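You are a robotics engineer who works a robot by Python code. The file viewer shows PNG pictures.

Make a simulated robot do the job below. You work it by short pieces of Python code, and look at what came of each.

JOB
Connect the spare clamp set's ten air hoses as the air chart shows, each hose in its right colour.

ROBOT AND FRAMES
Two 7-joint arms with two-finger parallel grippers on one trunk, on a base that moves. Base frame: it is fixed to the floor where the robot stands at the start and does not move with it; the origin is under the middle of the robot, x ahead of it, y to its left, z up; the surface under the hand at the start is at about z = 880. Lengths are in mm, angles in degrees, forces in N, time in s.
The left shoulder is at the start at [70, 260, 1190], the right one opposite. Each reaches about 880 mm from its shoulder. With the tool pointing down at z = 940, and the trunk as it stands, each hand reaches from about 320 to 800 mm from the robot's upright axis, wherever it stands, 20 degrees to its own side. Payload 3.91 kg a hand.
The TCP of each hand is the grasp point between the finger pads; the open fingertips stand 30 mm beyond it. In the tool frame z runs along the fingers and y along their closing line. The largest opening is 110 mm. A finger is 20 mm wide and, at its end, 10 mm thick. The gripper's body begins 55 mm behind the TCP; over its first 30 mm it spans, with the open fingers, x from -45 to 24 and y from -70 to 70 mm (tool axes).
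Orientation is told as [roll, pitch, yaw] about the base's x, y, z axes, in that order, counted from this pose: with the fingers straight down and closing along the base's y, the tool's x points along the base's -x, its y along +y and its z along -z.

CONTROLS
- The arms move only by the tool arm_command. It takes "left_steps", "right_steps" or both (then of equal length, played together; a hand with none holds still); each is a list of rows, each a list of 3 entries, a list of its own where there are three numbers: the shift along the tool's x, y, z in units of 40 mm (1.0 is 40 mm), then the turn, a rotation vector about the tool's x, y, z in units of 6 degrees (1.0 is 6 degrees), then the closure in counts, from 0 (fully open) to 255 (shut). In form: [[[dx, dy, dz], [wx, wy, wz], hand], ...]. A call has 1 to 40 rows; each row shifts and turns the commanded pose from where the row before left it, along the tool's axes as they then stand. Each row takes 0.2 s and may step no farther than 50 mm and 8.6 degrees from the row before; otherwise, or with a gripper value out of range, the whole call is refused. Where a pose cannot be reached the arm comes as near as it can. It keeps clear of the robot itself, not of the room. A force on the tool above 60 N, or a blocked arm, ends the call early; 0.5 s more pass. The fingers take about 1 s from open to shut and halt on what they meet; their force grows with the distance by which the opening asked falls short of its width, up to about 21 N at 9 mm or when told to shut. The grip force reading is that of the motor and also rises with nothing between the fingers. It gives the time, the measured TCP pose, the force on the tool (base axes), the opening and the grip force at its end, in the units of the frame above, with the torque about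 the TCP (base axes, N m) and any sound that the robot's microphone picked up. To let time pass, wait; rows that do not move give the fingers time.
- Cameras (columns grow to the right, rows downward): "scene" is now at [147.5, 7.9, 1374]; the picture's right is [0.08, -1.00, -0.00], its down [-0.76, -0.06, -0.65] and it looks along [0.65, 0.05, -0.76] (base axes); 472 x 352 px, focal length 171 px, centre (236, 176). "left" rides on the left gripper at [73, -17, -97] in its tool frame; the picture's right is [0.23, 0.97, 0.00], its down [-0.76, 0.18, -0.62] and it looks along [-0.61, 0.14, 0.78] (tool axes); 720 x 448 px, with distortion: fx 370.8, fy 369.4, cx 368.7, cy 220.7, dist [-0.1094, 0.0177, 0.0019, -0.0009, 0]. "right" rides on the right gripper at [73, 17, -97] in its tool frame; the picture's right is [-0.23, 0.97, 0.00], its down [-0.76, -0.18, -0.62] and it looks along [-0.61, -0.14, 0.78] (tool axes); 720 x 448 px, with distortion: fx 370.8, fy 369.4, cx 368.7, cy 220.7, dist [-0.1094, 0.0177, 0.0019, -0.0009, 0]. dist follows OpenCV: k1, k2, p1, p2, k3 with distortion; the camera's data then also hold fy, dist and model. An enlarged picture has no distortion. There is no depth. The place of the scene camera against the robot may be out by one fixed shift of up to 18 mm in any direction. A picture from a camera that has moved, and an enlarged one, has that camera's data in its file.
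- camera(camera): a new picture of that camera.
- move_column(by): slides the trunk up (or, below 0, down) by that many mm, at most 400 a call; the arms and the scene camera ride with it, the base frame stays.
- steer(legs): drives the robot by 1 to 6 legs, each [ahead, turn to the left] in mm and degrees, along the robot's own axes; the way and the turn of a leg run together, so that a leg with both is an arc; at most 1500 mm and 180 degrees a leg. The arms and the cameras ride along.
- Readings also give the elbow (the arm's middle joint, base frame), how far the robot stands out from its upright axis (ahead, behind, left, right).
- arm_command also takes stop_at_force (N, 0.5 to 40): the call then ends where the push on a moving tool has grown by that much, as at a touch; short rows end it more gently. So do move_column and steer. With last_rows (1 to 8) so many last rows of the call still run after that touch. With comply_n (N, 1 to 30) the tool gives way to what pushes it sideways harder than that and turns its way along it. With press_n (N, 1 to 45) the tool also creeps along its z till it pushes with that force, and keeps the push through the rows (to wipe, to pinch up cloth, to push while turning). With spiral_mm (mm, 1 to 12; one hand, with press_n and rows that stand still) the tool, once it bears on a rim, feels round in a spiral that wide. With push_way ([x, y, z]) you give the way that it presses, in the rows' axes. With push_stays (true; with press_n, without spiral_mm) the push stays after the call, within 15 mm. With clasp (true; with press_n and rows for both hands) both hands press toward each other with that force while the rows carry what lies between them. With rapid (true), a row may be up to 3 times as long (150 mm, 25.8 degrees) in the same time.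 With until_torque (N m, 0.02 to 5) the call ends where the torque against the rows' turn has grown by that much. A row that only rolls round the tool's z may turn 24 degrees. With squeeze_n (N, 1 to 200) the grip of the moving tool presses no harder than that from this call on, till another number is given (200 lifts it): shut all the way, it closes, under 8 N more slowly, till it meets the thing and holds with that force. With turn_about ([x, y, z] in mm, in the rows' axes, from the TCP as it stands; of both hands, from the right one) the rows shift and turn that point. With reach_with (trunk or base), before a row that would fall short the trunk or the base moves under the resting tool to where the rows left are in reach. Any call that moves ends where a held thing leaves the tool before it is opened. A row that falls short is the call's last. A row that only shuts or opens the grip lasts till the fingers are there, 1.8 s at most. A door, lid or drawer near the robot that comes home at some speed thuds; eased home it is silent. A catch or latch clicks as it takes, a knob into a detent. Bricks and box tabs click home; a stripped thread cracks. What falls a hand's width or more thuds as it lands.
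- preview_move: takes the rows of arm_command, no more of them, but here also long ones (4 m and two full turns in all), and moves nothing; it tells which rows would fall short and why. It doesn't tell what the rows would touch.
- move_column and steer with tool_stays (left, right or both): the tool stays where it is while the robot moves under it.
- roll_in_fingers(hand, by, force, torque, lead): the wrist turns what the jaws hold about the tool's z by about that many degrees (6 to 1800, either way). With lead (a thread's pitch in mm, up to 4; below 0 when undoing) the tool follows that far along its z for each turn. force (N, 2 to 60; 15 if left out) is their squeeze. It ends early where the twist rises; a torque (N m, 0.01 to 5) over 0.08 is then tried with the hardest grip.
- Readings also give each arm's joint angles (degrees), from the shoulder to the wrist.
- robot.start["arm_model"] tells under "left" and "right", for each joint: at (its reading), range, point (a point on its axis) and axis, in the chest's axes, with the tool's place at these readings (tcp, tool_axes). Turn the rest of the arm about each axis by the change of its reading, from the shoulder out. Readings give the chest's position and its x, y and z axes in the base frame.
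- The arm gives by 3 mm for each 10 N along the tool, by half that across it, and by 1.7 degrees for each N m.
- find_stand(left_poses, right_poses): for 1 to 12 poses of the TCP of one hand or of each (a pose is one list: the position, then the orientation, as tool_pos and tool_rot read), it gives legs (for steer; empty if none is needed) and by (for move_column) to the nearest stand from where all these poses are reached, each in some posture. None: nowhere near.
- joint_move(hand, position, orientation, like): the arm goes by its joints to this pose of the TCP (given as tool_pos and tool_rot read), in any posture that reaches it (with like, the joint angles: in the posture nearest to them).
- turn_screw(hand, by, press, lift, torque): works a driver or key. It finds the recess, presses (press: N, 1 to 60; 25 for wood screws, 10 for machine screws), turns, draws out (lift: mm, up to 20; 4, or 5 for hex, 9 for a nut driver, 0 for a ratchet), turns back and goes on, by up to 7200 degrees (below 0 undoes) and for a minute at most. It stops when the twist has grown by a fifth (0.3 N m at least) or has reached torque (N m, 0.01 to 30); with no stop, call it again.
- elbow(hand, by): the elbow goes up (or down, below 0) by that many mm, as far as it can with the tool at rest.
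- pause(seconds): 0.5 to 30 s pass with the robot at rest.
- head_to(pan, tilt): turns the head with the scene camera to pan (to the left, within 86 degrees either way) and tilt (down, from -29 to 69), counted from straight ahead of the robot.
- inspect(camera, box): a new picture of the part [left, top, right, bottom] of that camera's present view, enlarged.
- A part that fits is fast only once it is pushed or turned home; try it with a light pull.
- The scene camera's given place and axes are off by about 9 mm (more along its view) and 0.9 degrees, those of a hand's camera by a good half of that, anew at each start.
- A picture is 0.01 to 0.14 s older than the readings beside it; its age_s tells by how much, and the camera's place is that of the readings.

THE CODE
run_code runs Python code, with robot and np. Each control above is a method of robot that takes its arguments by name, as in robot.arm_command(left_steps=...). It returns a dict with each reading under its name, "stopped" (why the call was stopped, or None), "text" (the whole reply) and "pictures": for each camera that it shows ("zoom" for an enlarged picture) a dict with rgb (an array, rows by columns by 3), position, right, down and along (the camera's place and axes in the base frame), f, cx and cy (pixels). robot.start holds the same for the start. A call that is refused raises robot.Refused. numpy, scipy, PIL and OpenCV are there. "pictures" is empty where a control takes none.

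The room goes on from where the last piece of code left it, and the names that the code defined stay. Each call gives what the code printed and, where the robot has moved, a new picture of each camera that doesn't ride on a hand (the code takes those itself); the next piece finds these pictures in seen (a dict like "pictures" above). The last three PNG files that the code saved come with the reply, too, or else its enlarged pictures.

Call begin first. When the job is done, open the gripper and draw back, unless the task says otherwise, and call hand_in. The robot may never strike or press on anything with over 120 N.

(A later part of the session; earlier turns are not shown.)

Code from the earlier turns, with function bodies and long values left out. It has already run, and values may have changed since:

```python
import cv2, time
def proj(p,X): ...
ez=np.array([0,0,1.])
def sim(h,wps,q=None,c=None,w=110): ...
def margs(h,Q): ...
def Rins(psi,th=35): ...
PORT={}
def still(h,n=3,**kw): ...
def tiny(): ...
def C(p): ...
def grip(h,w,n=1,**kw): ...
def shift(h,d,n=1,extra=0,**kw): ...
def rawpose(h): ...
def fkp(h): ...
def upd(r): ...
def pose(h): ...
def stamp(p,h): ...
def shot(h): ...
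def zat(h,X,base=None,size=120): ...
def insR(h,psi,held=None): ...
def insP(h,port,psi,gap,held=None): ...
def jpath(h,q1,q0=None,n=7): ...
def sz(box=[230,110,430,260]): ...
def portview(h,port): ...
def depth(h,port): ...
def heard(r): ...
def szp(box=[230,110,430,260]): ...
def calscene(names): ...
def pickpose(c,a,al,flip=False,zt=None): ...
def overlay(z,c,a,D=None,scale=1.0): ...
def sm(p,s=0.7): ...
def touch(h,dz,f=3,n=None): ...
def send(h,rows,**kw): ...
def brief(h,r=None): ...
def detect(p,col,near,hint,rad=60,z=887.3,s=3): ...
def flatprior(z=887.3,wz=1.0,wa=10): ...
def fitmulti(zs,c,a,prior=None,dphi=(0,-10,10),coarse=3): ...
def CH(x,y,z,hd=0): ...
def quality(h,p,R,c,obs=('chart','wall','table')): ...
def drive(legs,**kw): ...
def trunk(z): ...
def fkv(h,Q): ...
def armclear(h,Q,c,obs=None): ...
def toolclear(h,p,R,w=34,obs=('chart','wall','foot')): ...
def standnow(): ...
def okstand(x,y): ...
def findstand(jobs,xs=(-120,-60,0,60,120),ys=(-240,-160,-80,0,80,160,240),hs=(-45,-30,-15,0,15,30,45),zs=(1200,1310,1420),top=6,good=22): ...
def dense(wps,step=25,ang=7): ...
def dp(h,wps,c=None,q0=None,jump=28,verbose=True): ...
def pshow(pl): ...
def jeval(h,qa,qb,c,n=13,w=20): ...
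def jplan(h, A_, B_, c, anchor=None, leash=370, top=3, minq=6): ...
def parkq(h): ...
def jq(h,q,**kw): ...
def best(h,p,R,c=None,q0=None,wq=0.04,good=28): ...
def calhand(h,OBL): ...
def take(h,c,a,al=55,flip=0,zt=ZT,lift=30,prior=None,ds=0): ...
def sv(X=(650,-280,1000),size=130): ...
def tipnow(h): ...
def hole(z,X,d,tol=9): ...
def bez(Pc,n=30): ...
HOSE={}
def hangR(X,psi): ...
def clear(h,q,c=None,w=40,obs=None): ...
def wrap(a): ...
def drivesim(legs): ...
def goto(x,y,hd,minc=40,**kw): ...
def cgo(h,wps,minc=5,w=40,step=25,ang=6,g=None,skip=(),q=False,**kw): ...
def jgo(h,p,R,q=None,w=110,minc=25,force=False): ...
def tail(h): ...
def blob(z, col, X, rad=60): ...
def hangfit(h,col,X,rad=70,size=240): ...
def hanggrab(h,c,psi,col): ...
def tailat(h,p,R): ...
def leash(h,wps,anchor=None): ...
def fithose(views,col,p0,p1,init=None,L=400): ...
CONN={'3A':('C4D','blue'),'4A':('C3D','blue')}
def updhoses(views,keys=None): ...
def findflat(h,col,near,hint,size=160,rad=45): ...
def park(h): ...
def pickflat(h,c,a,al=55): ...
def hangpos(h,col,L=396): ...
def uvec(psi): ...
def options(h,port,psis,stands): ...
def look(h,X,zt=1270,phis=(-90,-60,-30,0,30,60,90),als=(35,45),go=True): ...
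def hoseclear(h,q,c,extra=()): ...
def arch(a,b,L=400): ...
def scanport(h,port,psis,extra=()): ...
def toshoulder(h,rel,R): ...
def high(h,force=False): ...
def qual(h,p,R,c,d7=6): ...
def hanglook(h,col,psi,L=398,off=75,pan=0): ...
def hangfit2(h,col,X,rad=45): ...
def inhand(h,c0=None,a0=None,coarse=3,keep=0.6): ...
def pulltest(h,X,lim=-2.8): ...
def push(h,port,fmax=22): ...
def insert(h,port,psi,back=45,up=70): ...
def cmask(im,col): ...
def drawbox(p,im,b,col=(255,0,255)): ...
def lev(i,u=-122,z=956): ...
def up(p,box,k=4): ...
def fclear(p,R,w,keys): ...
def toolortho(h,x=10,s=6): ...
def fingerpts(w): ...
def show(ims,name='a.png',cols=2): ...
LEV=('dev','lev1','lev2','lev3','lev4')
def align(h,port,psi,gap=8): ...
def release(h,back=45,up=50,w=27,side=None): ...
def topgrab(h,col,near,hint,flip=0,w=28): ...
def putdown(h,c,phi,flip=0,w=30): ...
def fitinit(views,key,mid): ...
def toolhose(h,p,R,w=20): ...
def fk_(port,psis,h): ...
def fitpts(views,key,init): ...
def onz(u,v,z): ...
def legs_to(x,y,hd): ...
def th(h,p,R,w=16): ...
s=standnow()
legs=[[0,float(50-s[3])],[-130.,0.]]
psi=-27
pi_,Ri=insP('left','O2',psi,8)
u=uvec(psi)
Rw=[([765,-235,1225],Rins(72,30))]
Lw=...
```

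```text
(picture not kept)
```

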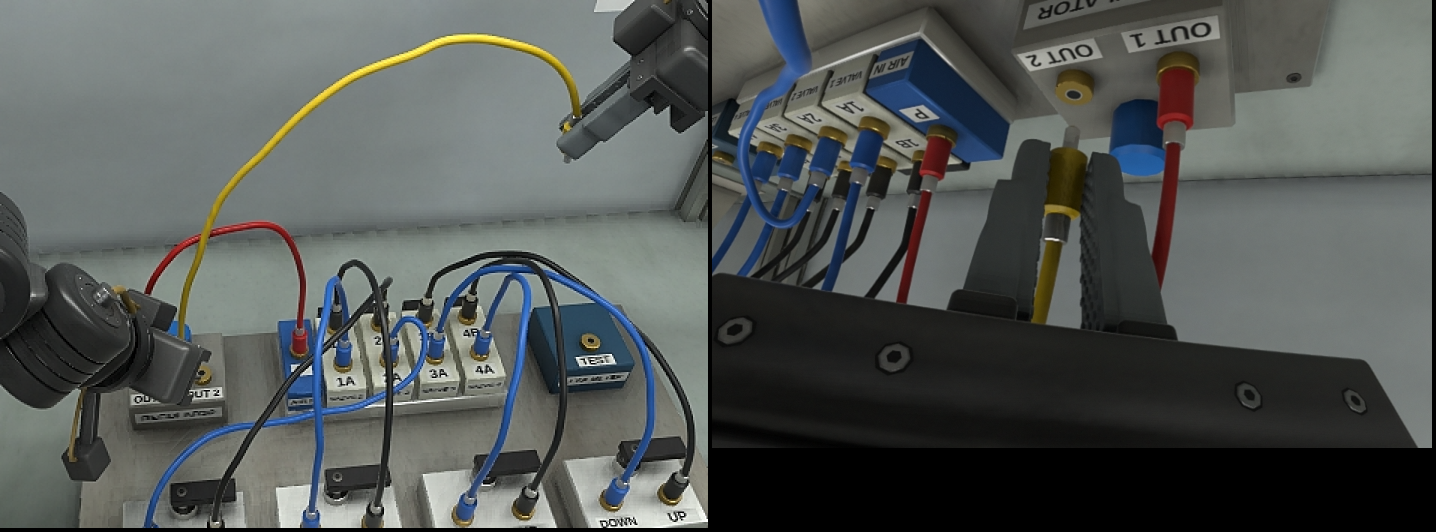

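```python
cgo('left',Lw[4:],w=15,step=6,skip=LEV,stop_at_force=4)
ims=align('left','O2',psi); brief('left'); show(ims+[sv((730,50,1030),90),shot('left')['rgb']])
```

```text
left t 1839.6 pos [ 709.7   86.4 1002.2] rot [-0.1, -35.3, -26.9] F [-0.3, -0.2, -1.1] w 13.4 gf 20.9 
  near {'knob': (20, 'tool'), 'hose': (-14, 'tool')}
  near {'knob': (16, 'tool'), 'hose': (-13, 'tool')}
inhand c [-5.42 -0.18 25.45] angle 53.8 ay 0.004 good [0.72, 0.79, 0.84]
hole True port corr [ 0.1  -0.28  0.32] tip-port [0.3  1.95 6.7 ] axis [-0.  0. -1.]
left t 1840.7 pos [709.7  89.3 992.9] rot [0.2, -35.7, -27.0] F [-0.3, -0.3, -0.7] w 13.4 gf 20.8
at 1841 s; pictures: scene, a.png
```

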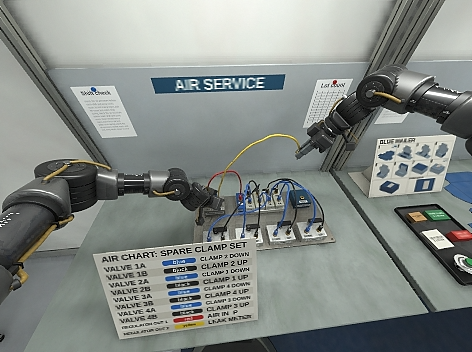

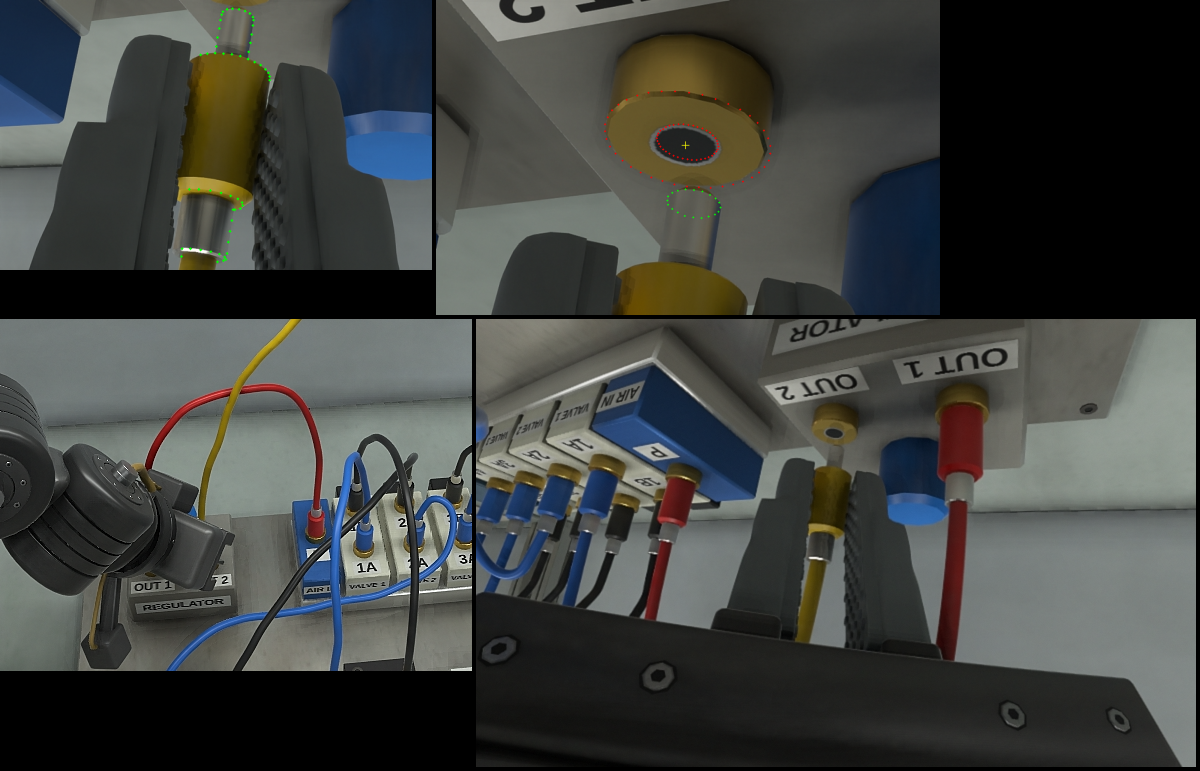

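```python
ok=push('left','O2'); print(ok)
z,im2,tip=portview('left','O2'); show([sm(z,.7),sv((730,50,1030),90),shot('left')['rgb']])
```

```text
entered [ 1.5 -1.3 -5. ] [1.3, -1.2, 2.1] False
   ['heard: snap']
snap True [  2.3  -0.1 -13.5] [3.4, -1.1, 15.2]
pull [3.6, -2.5, -3.5] depth -14.3
pressed [3.3, -0.6, 9.3] -14.7
True
at 1862 s; pictures: scene, a.png
```

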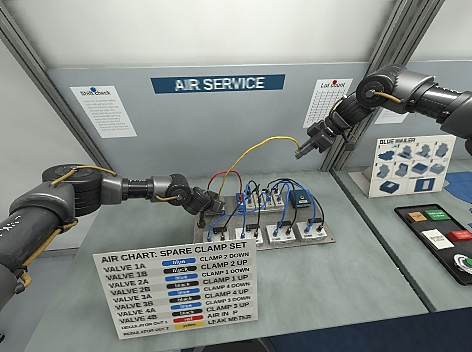

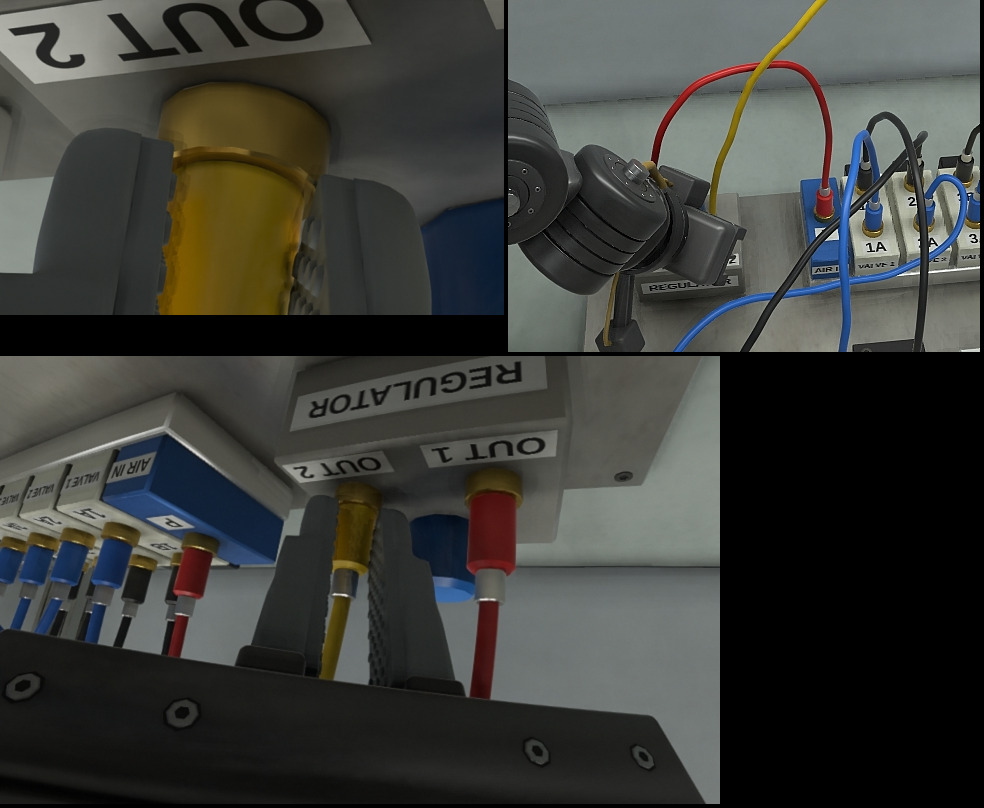

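```python
grip('left',25,n=2)
p,R=pose('left'); b=-R[:,2]
r=shift('left',b*22-u*6,n=4,stop_at_force=3); print(r['stopped']); brief('left')
a1=sv((730,50,1030),90)
r=shift('left',b*25-u*18,n=4,stop_at_force=3); print(r['stopped']); brief('left')
show([a1,sv((730,50,1030),90),shot('left')['rgb']])
```

```text
None
left t 1865.5 pos [693.1  96.5 987.7] rot [-0.2, -35.8, -26.6] F [-0.5, 0.6, -0.3] w 24.5 gf 0.1 
None
left t 1867.5 pos [ 664.6  111.4 1008.6] rot [-0.2, -35.8, -26.6] F [0.4, 0.2, -0.5] w 24.5 gf 0.0
at 1868 s; pictures: scene, a.png
```

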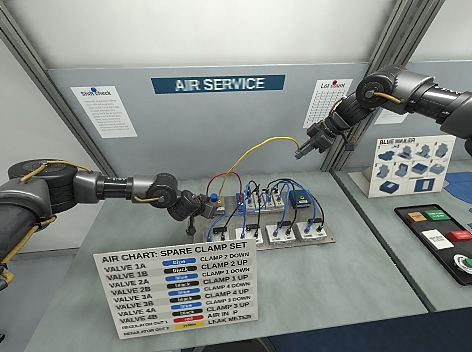

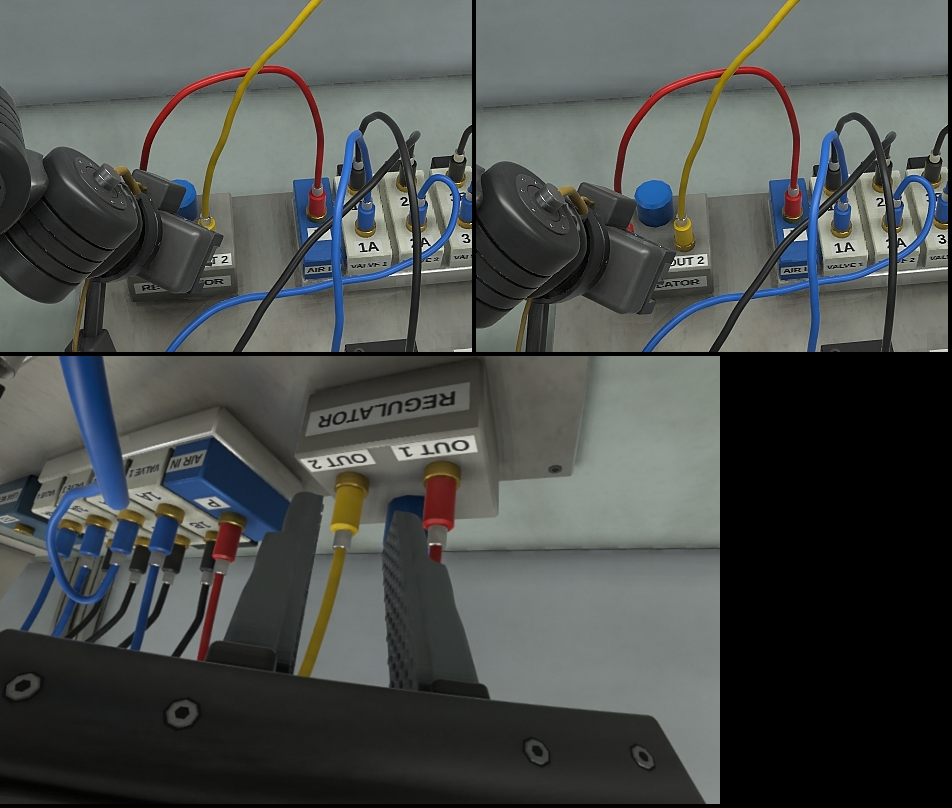

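```python
cgo('left',[([655,118,1124],Rins(-27,35)),([650,150,1240],Rins(-45,35))],w=25,step=18,stop_at_force=5)
cgo('left',[([640,300,1310],Rins(-70,35))],w=25)
h='right'
for psi in (65,72,80):
    pi_,Ri=insP(h,'TEST',psi,8); u=uvec(psi)
    Rw=[(pi_+[12,0,170],Ri),(pi_+[8,-5,90],Ri),(pi_+[0,0,35],Ri),(pi_-[0,0,20],Ri)]
    e,q,c=sim(h,Rw,w=27); print(psi,e,np.round(q),round(float(margs(h,q[None])[0])),{k:v for k,v in c.items() if v[0]<120},leash(h,Rw,anchor=PORT['O2']+ez*34))
```

```text
left t 1877.4 pos [ 649.4  147.6 1239.3] rot [0.6, -34.9, -45.5] F [0.2, 0.4, -0.6] w 24.5 gf 0.1 
left t 1879.4 pos [ 641.2  301.5 1311.7] rot [-0.5, -35.1, -70.1] F [-0.8, -0.3, 0.9] w 24.5 gf 0.0 
65 0.0 [  71.   37. -101.   52.  -38.   27.   48.] 46 {'table': (77, 'tool'), 'dev': (17, 'tool'), 'lev4': (68, 'tool'), 'hose': (31, 'tool')} (393, 438)
72 0.0 [  72.   33. -105.   43.  -40.   36.   41.] 41 {'table': (77, 'tool'), 'dev': (17, 'tool'), 'lev4': (70, 'tool'), 'hose': (38, 'tool')} (393, 438)
80 0.2 [  73.   26. -113.   31.  -41.   49.   33.] 29 {'table': (77, 'tool'), 'dev': (17, 'tool'), 'lev4': (74, 'tool'), 'hose': (46, 'tool')} (393, 438)
at 1879 s; pictures: scene
```

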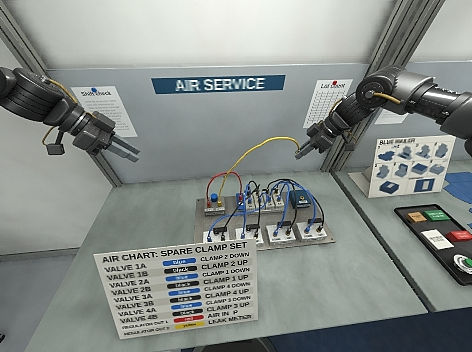

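```python
psi=72; pi_,Ri=insP(h,'TEST',psi,8); print(pi_)
Rw=[([790,-275,1165],Rins(72,24)),(pi_+[18,12,95],Rins(72,30))]
print(sim(h,Rw,w=15)[2]['hose'],leash(h,Rw,anchor=PORT['O2']+ez*34))
cgo(h,Rw,w=15,step=12,stop_at_force=4)
a1=sv((740,-110,1040),150)
cgo(h,[(pi_+[0,0,35],Ri)],w=15,step=10,skip=LEV,stop_at_force=4)
tiny(); show([sm(a1,1.5),sm(sv((740,-110,1040),150),1.5),shot('right')['rgb']])
```

```text
[ 768.49 -326.36  995.84]
(60, 'tool') (391, 400)
right t 1886.2 pos [ 786.4 -313.7 1089.5] rot [-0.1, -30.1, 72.0] F [-0.7, 0.6, -0.6] w 13.6 gf 21.6 
right t 1889.3 pos [ 768.7 -326.6 1031.6] rot [0.0, -35.2, 72.0] F [0.2, 0.5, -0.8] w 13.5 gf 21.2
at 1889 s; pictures: scene, t.png, a.png
```

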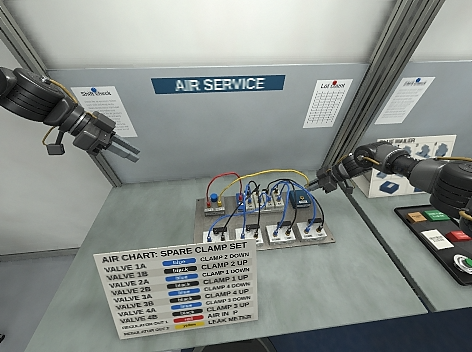

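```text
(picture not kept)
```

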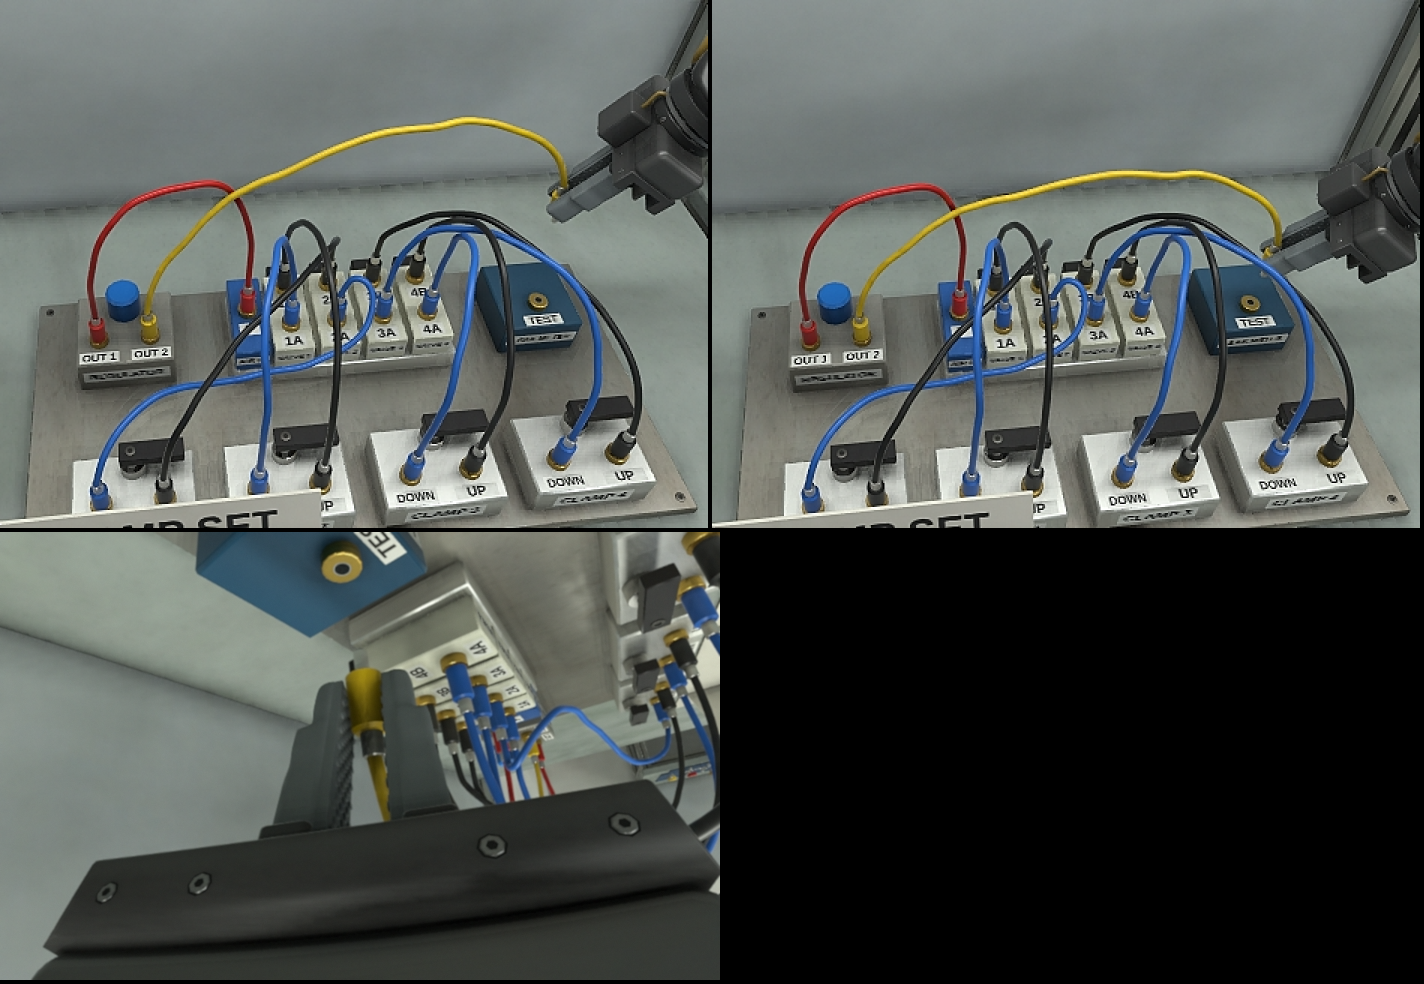

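```python
ims=align('right','TEST',psi); show(ims)
```

```text
inhand c [-1.57 -0.36 26.36] angle 53.9 ay 0.004 good [0.81, 0.81, 0.79]
hole True port corr [ 2.01 -2.32 -1.66] tip-port [-2.58  2.61  9.65] axis [-0.   -0.01 -1.  ]
at 1892 s; pictures: scene, a.png
```

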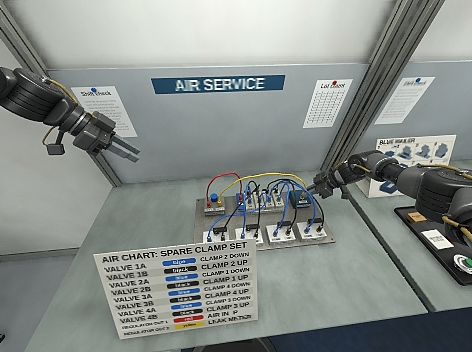

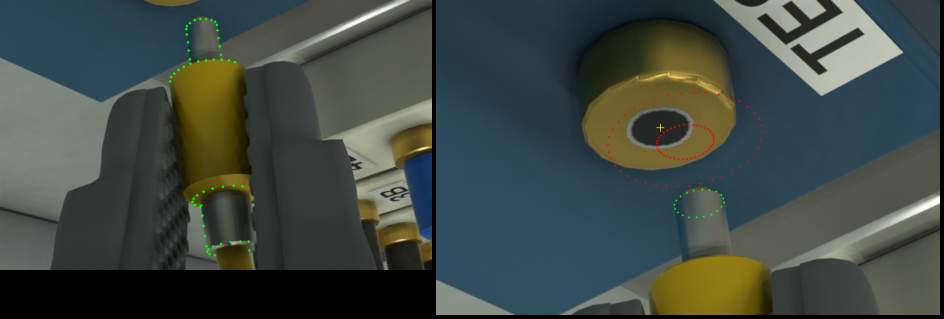

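```python
ok=push('right','TEST'); print(ok)
z,im2,tip=portview('right','TEST'); show([sm(z,.8),sm(sv((740,-110,1040),150),1.5)])
```

```text
entered [-1.5  1.8 -6.6] [-1.1, 0.1, 3.3] False
   ['heard: snap']
snap True [ -1.2   2.3 -13.9] [-0.3, 0.1, 15.5]
pull [1.8, 1.9, -3.8] depth -11.9
pressed [0.2, 3.0, 10.5] -13.5
True
at 1914 s; pictures: scene, a.png
```

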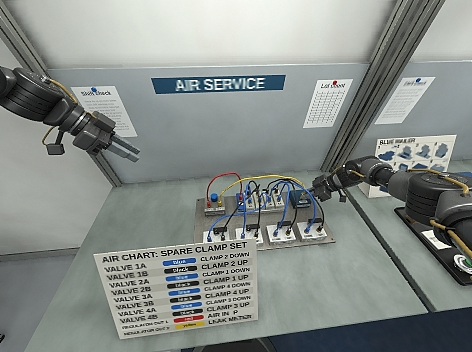

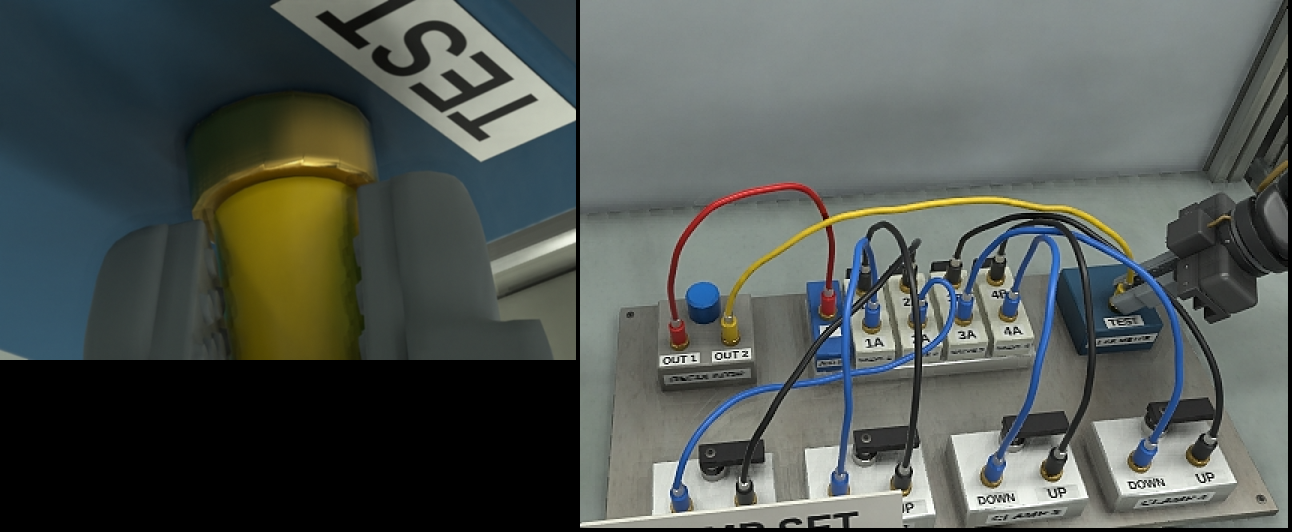

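```python
release('right',back=45,up=60,w=27)
grip('right',90,n=2)
b=shot('right')
zs=[zat('right',PORT[k]+ez*12,b,size=130) for k in ('TEST','4A','4B')]
show([b['rgb']]+[z['rgb'] for z in zs if z])
```

```text
right t 1921.0 pos [ 758.  -363.6 1083.3] rot [-0.3, -35.8, 72.1] F [-0.3, -0.3, 0.4] w 27.6 gf 0.2
at 1922 s; pictures: scene, a.png
```

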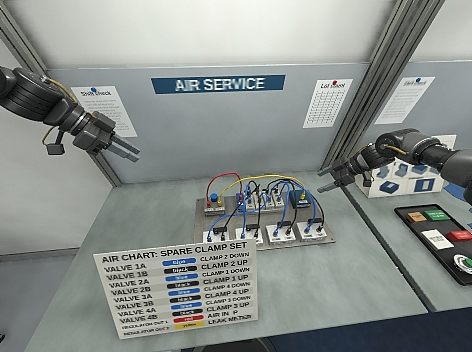

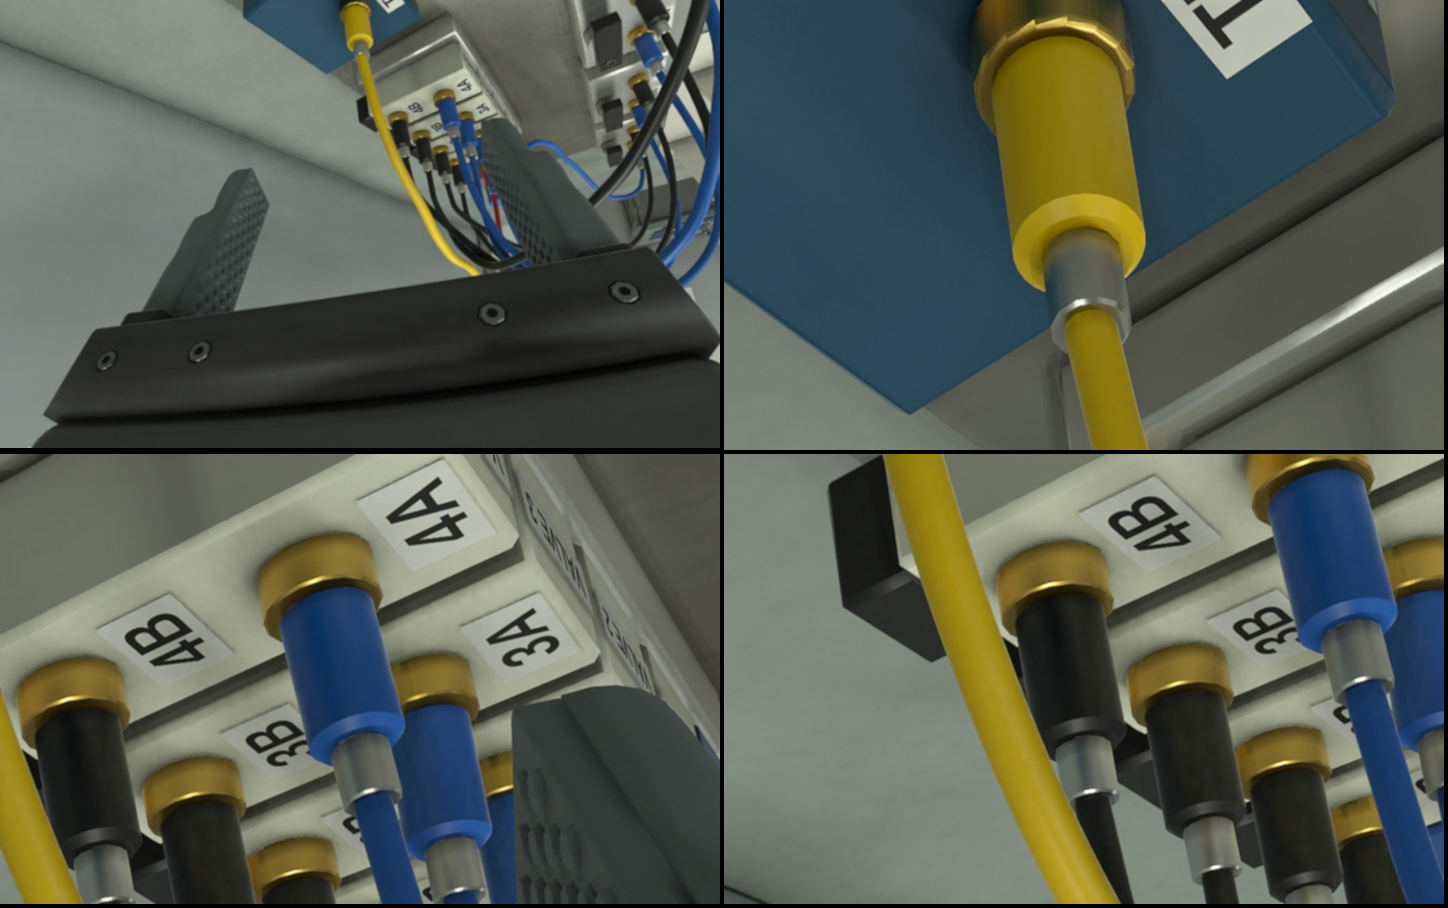

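```python
grip('right',40,n=2)
cgo('right',[([770,-400,1200],Rins(75,35)),([680,-420,1280],Rins(75,35))],w=40,step=18)
grip('right',110); grip('left',110)
sc=shot('scene')
z1=zat('scene',np.array([385,150,1020.]),sc,size=190)
zs=[zat('scene',np.array(X,float),sc,size=80) for X in ((740,60,975),(755,-110,975),(590,-40,965),(620,-250,965))]
print({k:np.round(v) for k,v in PORT.items()})
show([sm(z1,1.6)],name='chart.png')
show([sm(z,1.55) for z in zs])
```

```text
right t 1926.8 pos [ 680.6 -417.9 1281. ] rot [0.4, -34.9, 74.6] F [-0.5, 0.6, -0.4] w 40.6 gf 0.0 
{'1A': array([738., -59., 952.]), '1B': array([783., -53., 952.]), '2A': array([ 743., -104.,  952.]), '2B': array([789., -99., 952.]), '3A': array([ 749., -150.,  952.]), '3B': array([ 794., -144.,  952.]), '4A': array([ 754., -195.,  952.]), '4B': array([ 800., -190.,  952.]), 'P': array([753., -16., 952.]), 'TEST': array([ 774., -312.,  944.]), 'O1': array([720., 129., 945.]), 'O2': array([726.,  79., 945.]), 'C1D': array([559., 107., 934.]), 'C1U': array([565.,  54., 934.]), 'C2D': array([575., -25., 934.]), 'C2U': array([581., -79., 934.]), 'C3D': array([ 591., -158.,  934.]), 'C3U': array([ 598., -212.,  934.]), 'C4D': array([ 607., -291.,  934.]), 'C4U': array([ 614., -344.,  934.])}
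at 1929 s; pictures: scene, chart.png, a.png
```

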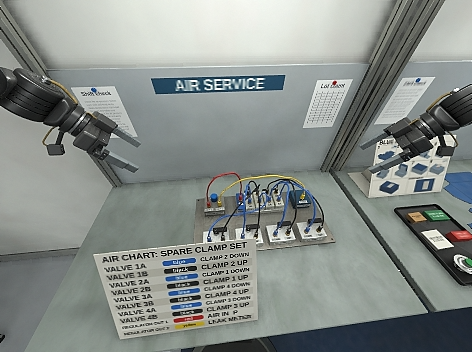

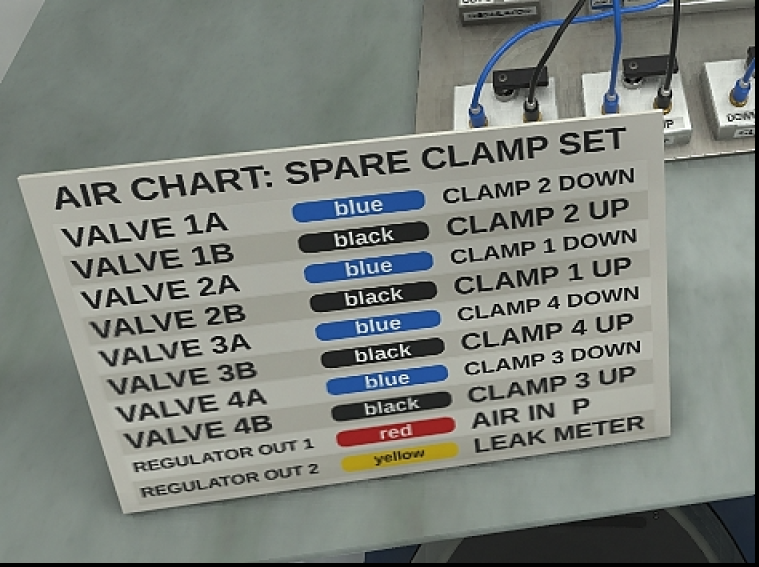

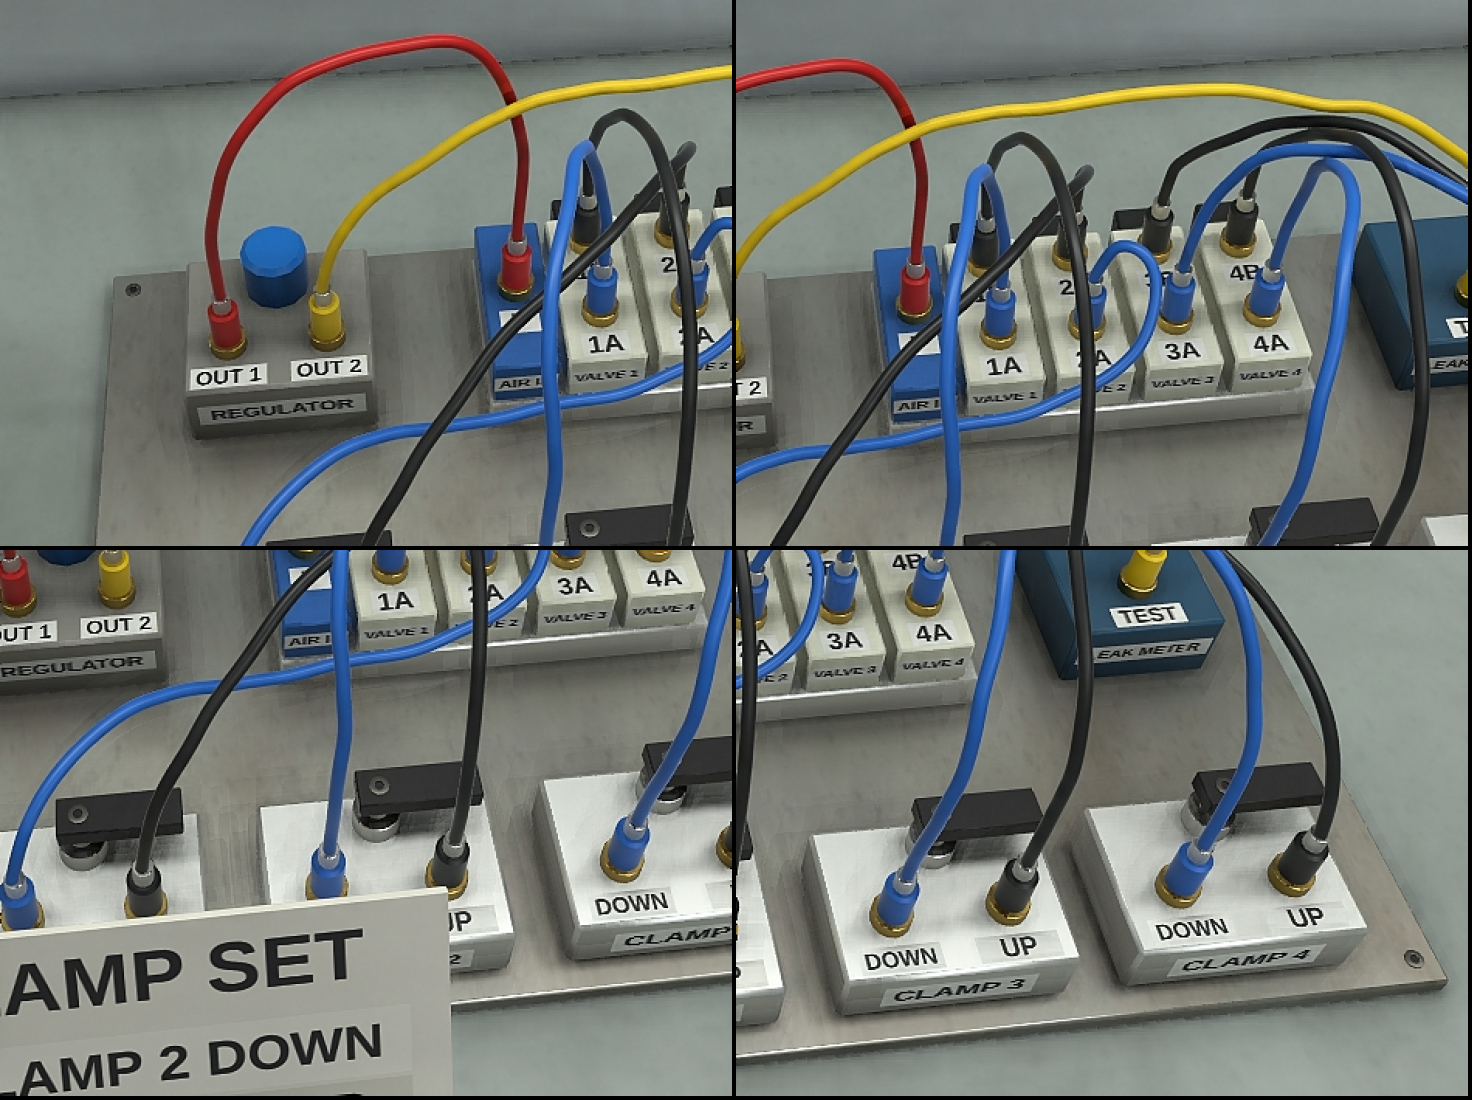

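```python
CONN['O2']=('TEST','yellow')
zy=zat('scene',np.array([745,-110,1040.]),shot('scene'),size=150)
X,cst=fithose([zy,b],'yellow',PORT['O2']+ez*34,PORT['TEST']+ez*34,L=520); HOSE['O2']=X; print(cst,np.round(X[::5]))
plans={'L1':('left',[([620,290,1180],Rins(-85,38)),([610,250,1030],Rins(-85,35))]),
       'L2':('left',[([700,290,1060],Rins(-85,35)),([780,260,1040],Rins(-90,33))]),
       'R1':('right',[([580,-450,1180],Rins(65,35)),([560,-420,1030],Rins(62,33))])}
print('L',sim('left',plans['L1'][1]+plans['L2'][1],w=110))
print('R',sim('right',plans['R1'][1],w=110))
```

```text
915.026593961693 [[ 726.   79.  979.]
 [ 856.    4.  957.]
 [ 831.  -66. 1022.]
 [ 777. -141. 1083.]
 [ 758. -219. 1092.]
 [ 775. -285. 1042.]]
L (0.1, array([  82.6 ,   21.32, -117.71,   37.53,  -46.88,   48.61,   32.46]), {'chart': (96, 'tool'), 'foot': (121, 'tool'), 'wall': (87, 'tool'), 'table': (131, 'tool'), 'dev': (110, 'tool'), 'knob': (134, 'tool'), 'postL': (249, 'wrist'), 'postR': (776, 'tool'), 'lev1': (152, 'tool'), 'lev2': (279, 'tool'), 'lev3': (411, 'tool'), 'lev4': (543, 'tool'), 'arm': (390, 'upper'), 'hose': (114, 'tool')})
R (0.0, array([  78.78,   74.45, -110.44,  102.96,  -33.18,    9.83,   54.67]), {'chart': (326, 'tool'), 'foot': (341, 'tool'), 'wall': (296, 'tool'), 'table': (131, 'tool'), 'dev': (78, 'tool'), 'knob': (525, 'tool'), 'postL': (1073, 'tool'), 'postR': (287, 'tool'), 'lev1': (425, 'tool'), 'lev2': (302, 'tool'), 'lev3': (194, 'tool'), 'lev4': (95, 'tool'), 'arm': (390, 'upper'), 'hose': (94, 'tool')})
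at 1929 s; pictures: 2193_zoom.png
```

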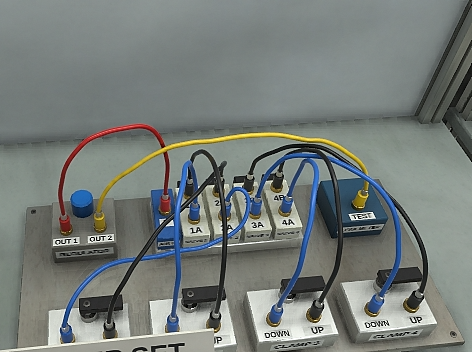

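```python
HOSE['O2']=bez([PORT['O2']+ez*34,np.array([726,79,1130.]),np.array([750,-116,1120.]),np.array([774,-312,1130.]),PORT['TEST']+ez*34])
def closeups(h,keys,dist=70):
    b=shot(h); out=[]
    for k in keys:
        X=PORT[k]+ez*8; D=np.linalg.norm(X-C(b)['position']); z=zat(h,X,b,size=max(45,371*dist/D))
        if z is None: print(k,'out of view'); continue
        im=np.asarray(z['rgb']).copy(); u,v=proj(C(z),X); u=int(np.clip(u,180,540)); im=im[:,u-180:u+180].copy()
        cv2.putText(im,k,(5,28),0,1,(255,0,255),2); out.append(im)
    return b,out
cgo('left',plans['L1'][1],w=110,step=20); still('left',2)
b1,o1=closeups('left',['C1D','C1U','C2D','C2U'])
cgo('left',plans['L2'][1],w=110,step=20); still('left',2)
b2,o2=closeups('left',['O1','O2','P','1A','1B','2A','2B','3B'])
show([b1['rgb'],b2['rgb']],name='b.png'); show(o1+o2,cols=4)
```

```text
left t 1932.7 pos [ 613.   250.1 1029.1] rot [-0.3, -35.0, -84.7] F [-0.1, -0.5, -0.7] w 109.8 gf 0.0 
left t 1936.2 pos [ 778.8  260.6 1041.2] rot [0.4, -33.0, -90.0] F [-0.1, -0.1, 0.1] w 109.8 gf 0.0
at 1937 s; pictures: scene, b.png, a.png
```

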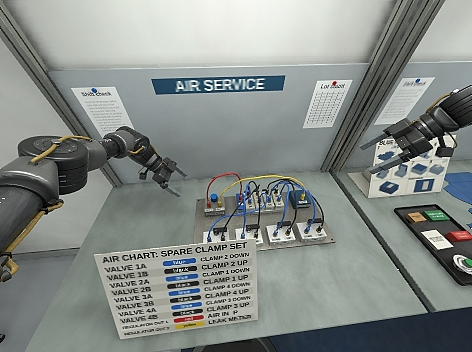

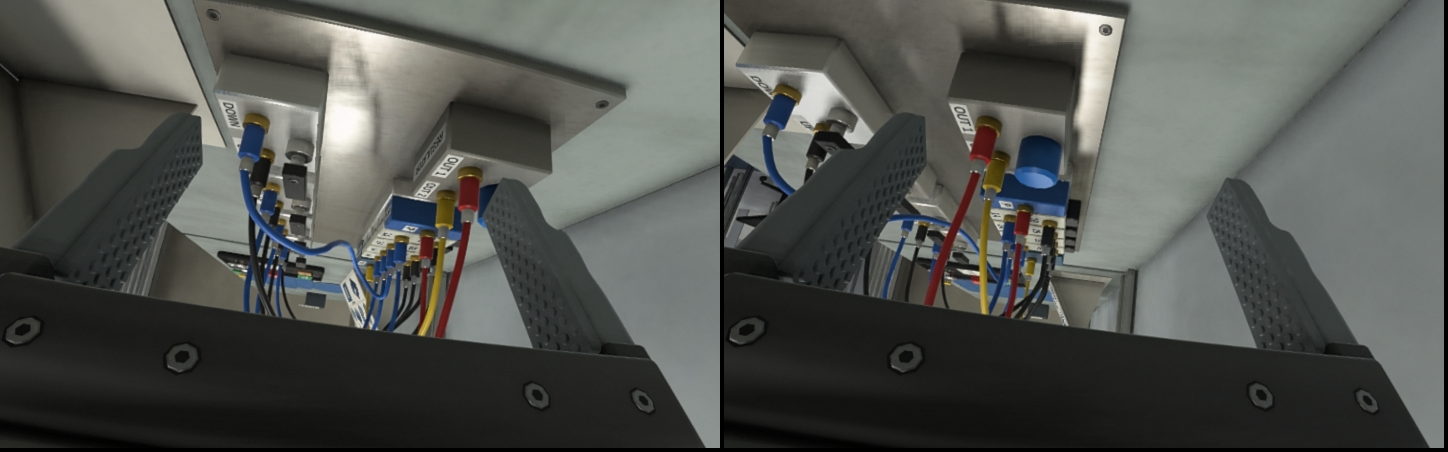

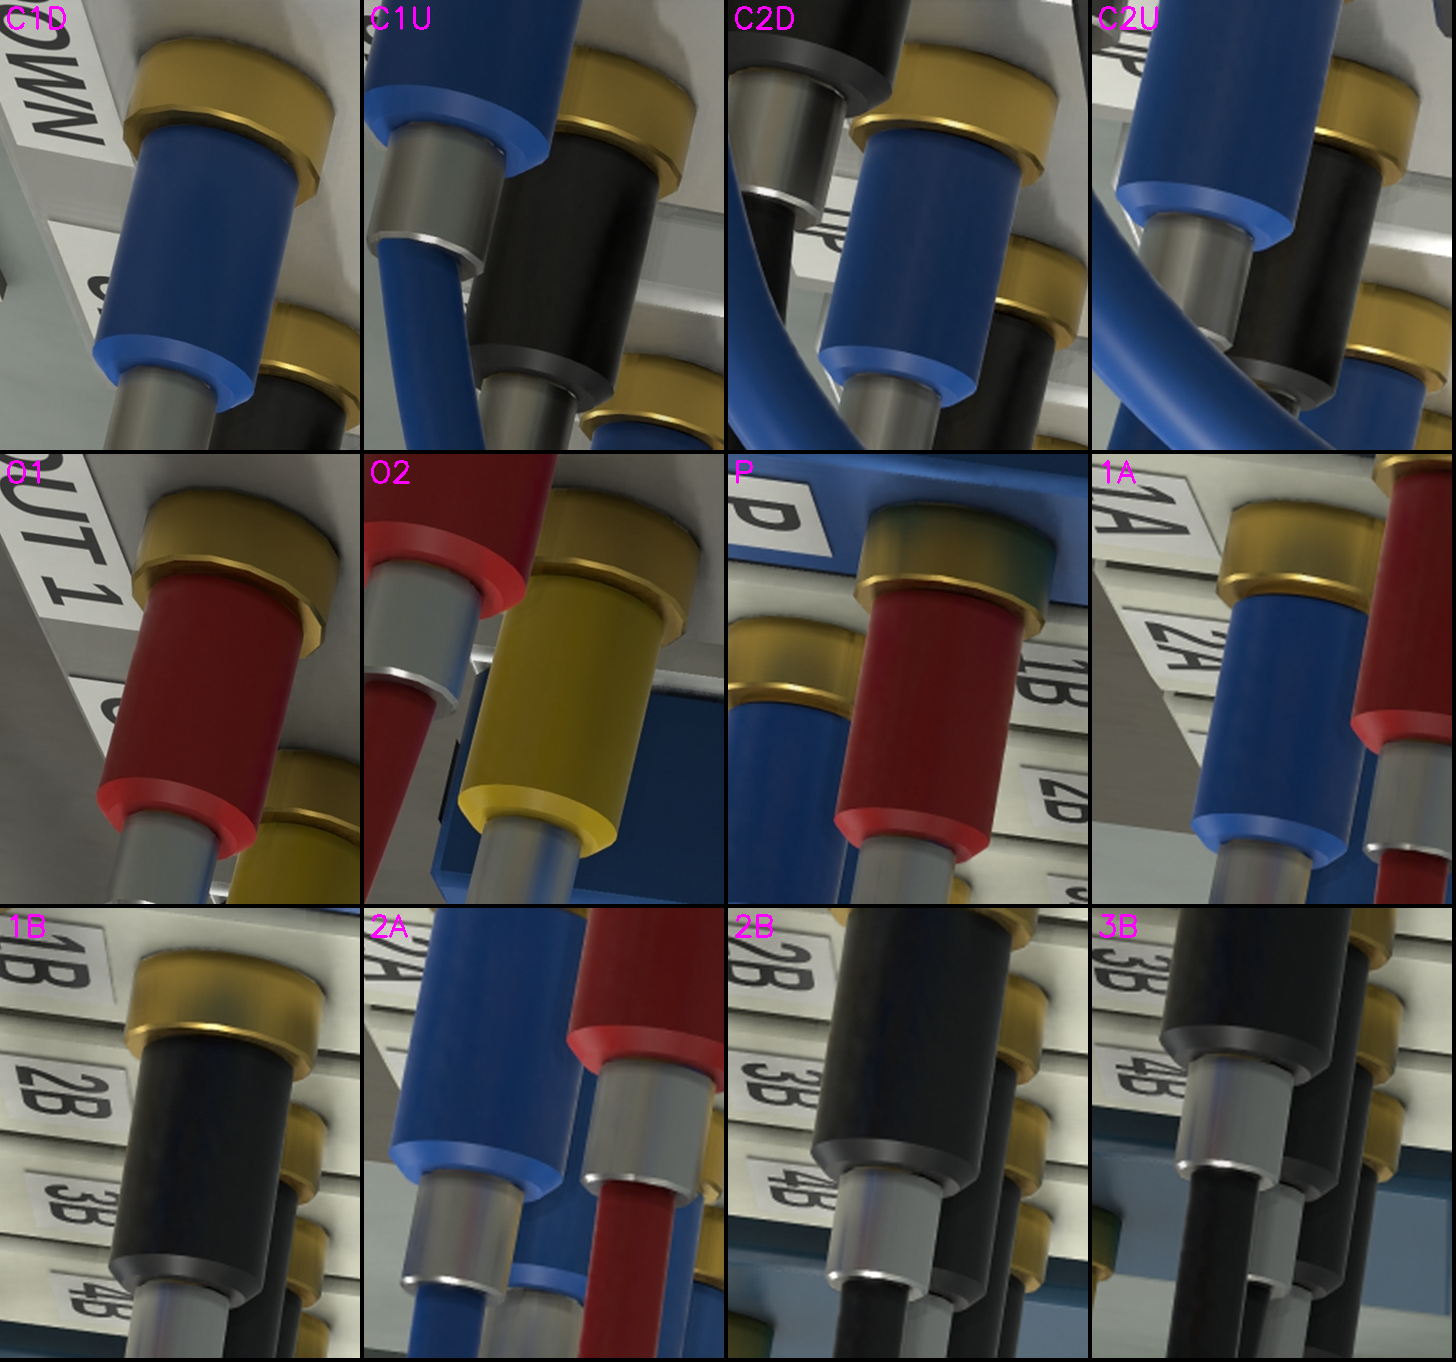

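```python
cgo('left',[([700,290,1060],Rins(-85,35)),([610,250,1030],Rins(-75,35))],w=110,step=20); still('left',2)
b3,o3=closeups('left',['2A','3A','2B'])
cgo('left',[([620,290,1180],Rins(-85,38)),([640,300,1310],Rins(-70,35))],w=110)
cgo('right',plans['R1'][1],w=110,step=20); still('right',2)
b4,o4=closeups('right',['C4U','C4D','C3U','C3D','4A','4B','3A','3B','TEST'])
cgo('right',[([580,-450,1180],Rins(65,35)),([600,-400,1300],Rins(70,35))],w=110)
show(o3+o4,cols=4)
```

```text
left t 1939.4 pos [ 609.3  249.6 1030.6] rot [0.2, -34.7, -75.3] F [-0.2, 0.1, -0.8] w 109.8 gf 0.1 
left t 1943.0 pos [ 642.   300.4 1310.2] rot [-0.4, -34.8, -69.6] F [-0.4, 0.8, 0.1] w 109.8 gf 0.1 
right t 1946.9 pos [ 557.9 -418.9 1030.7] rot [0.2, -33.2, 62.0] F [0.2, 0.5, -0.4] w 110.0 gf 0.0 
right t 1950.6 pos [ 601.1 -399.6 1299.7] rot [-0.2, -34.7, 70.1] F [0.5, 0.3, 0.5] w 110.0 gf 0.0
at 1951 s; pictures: scene, a.png
```

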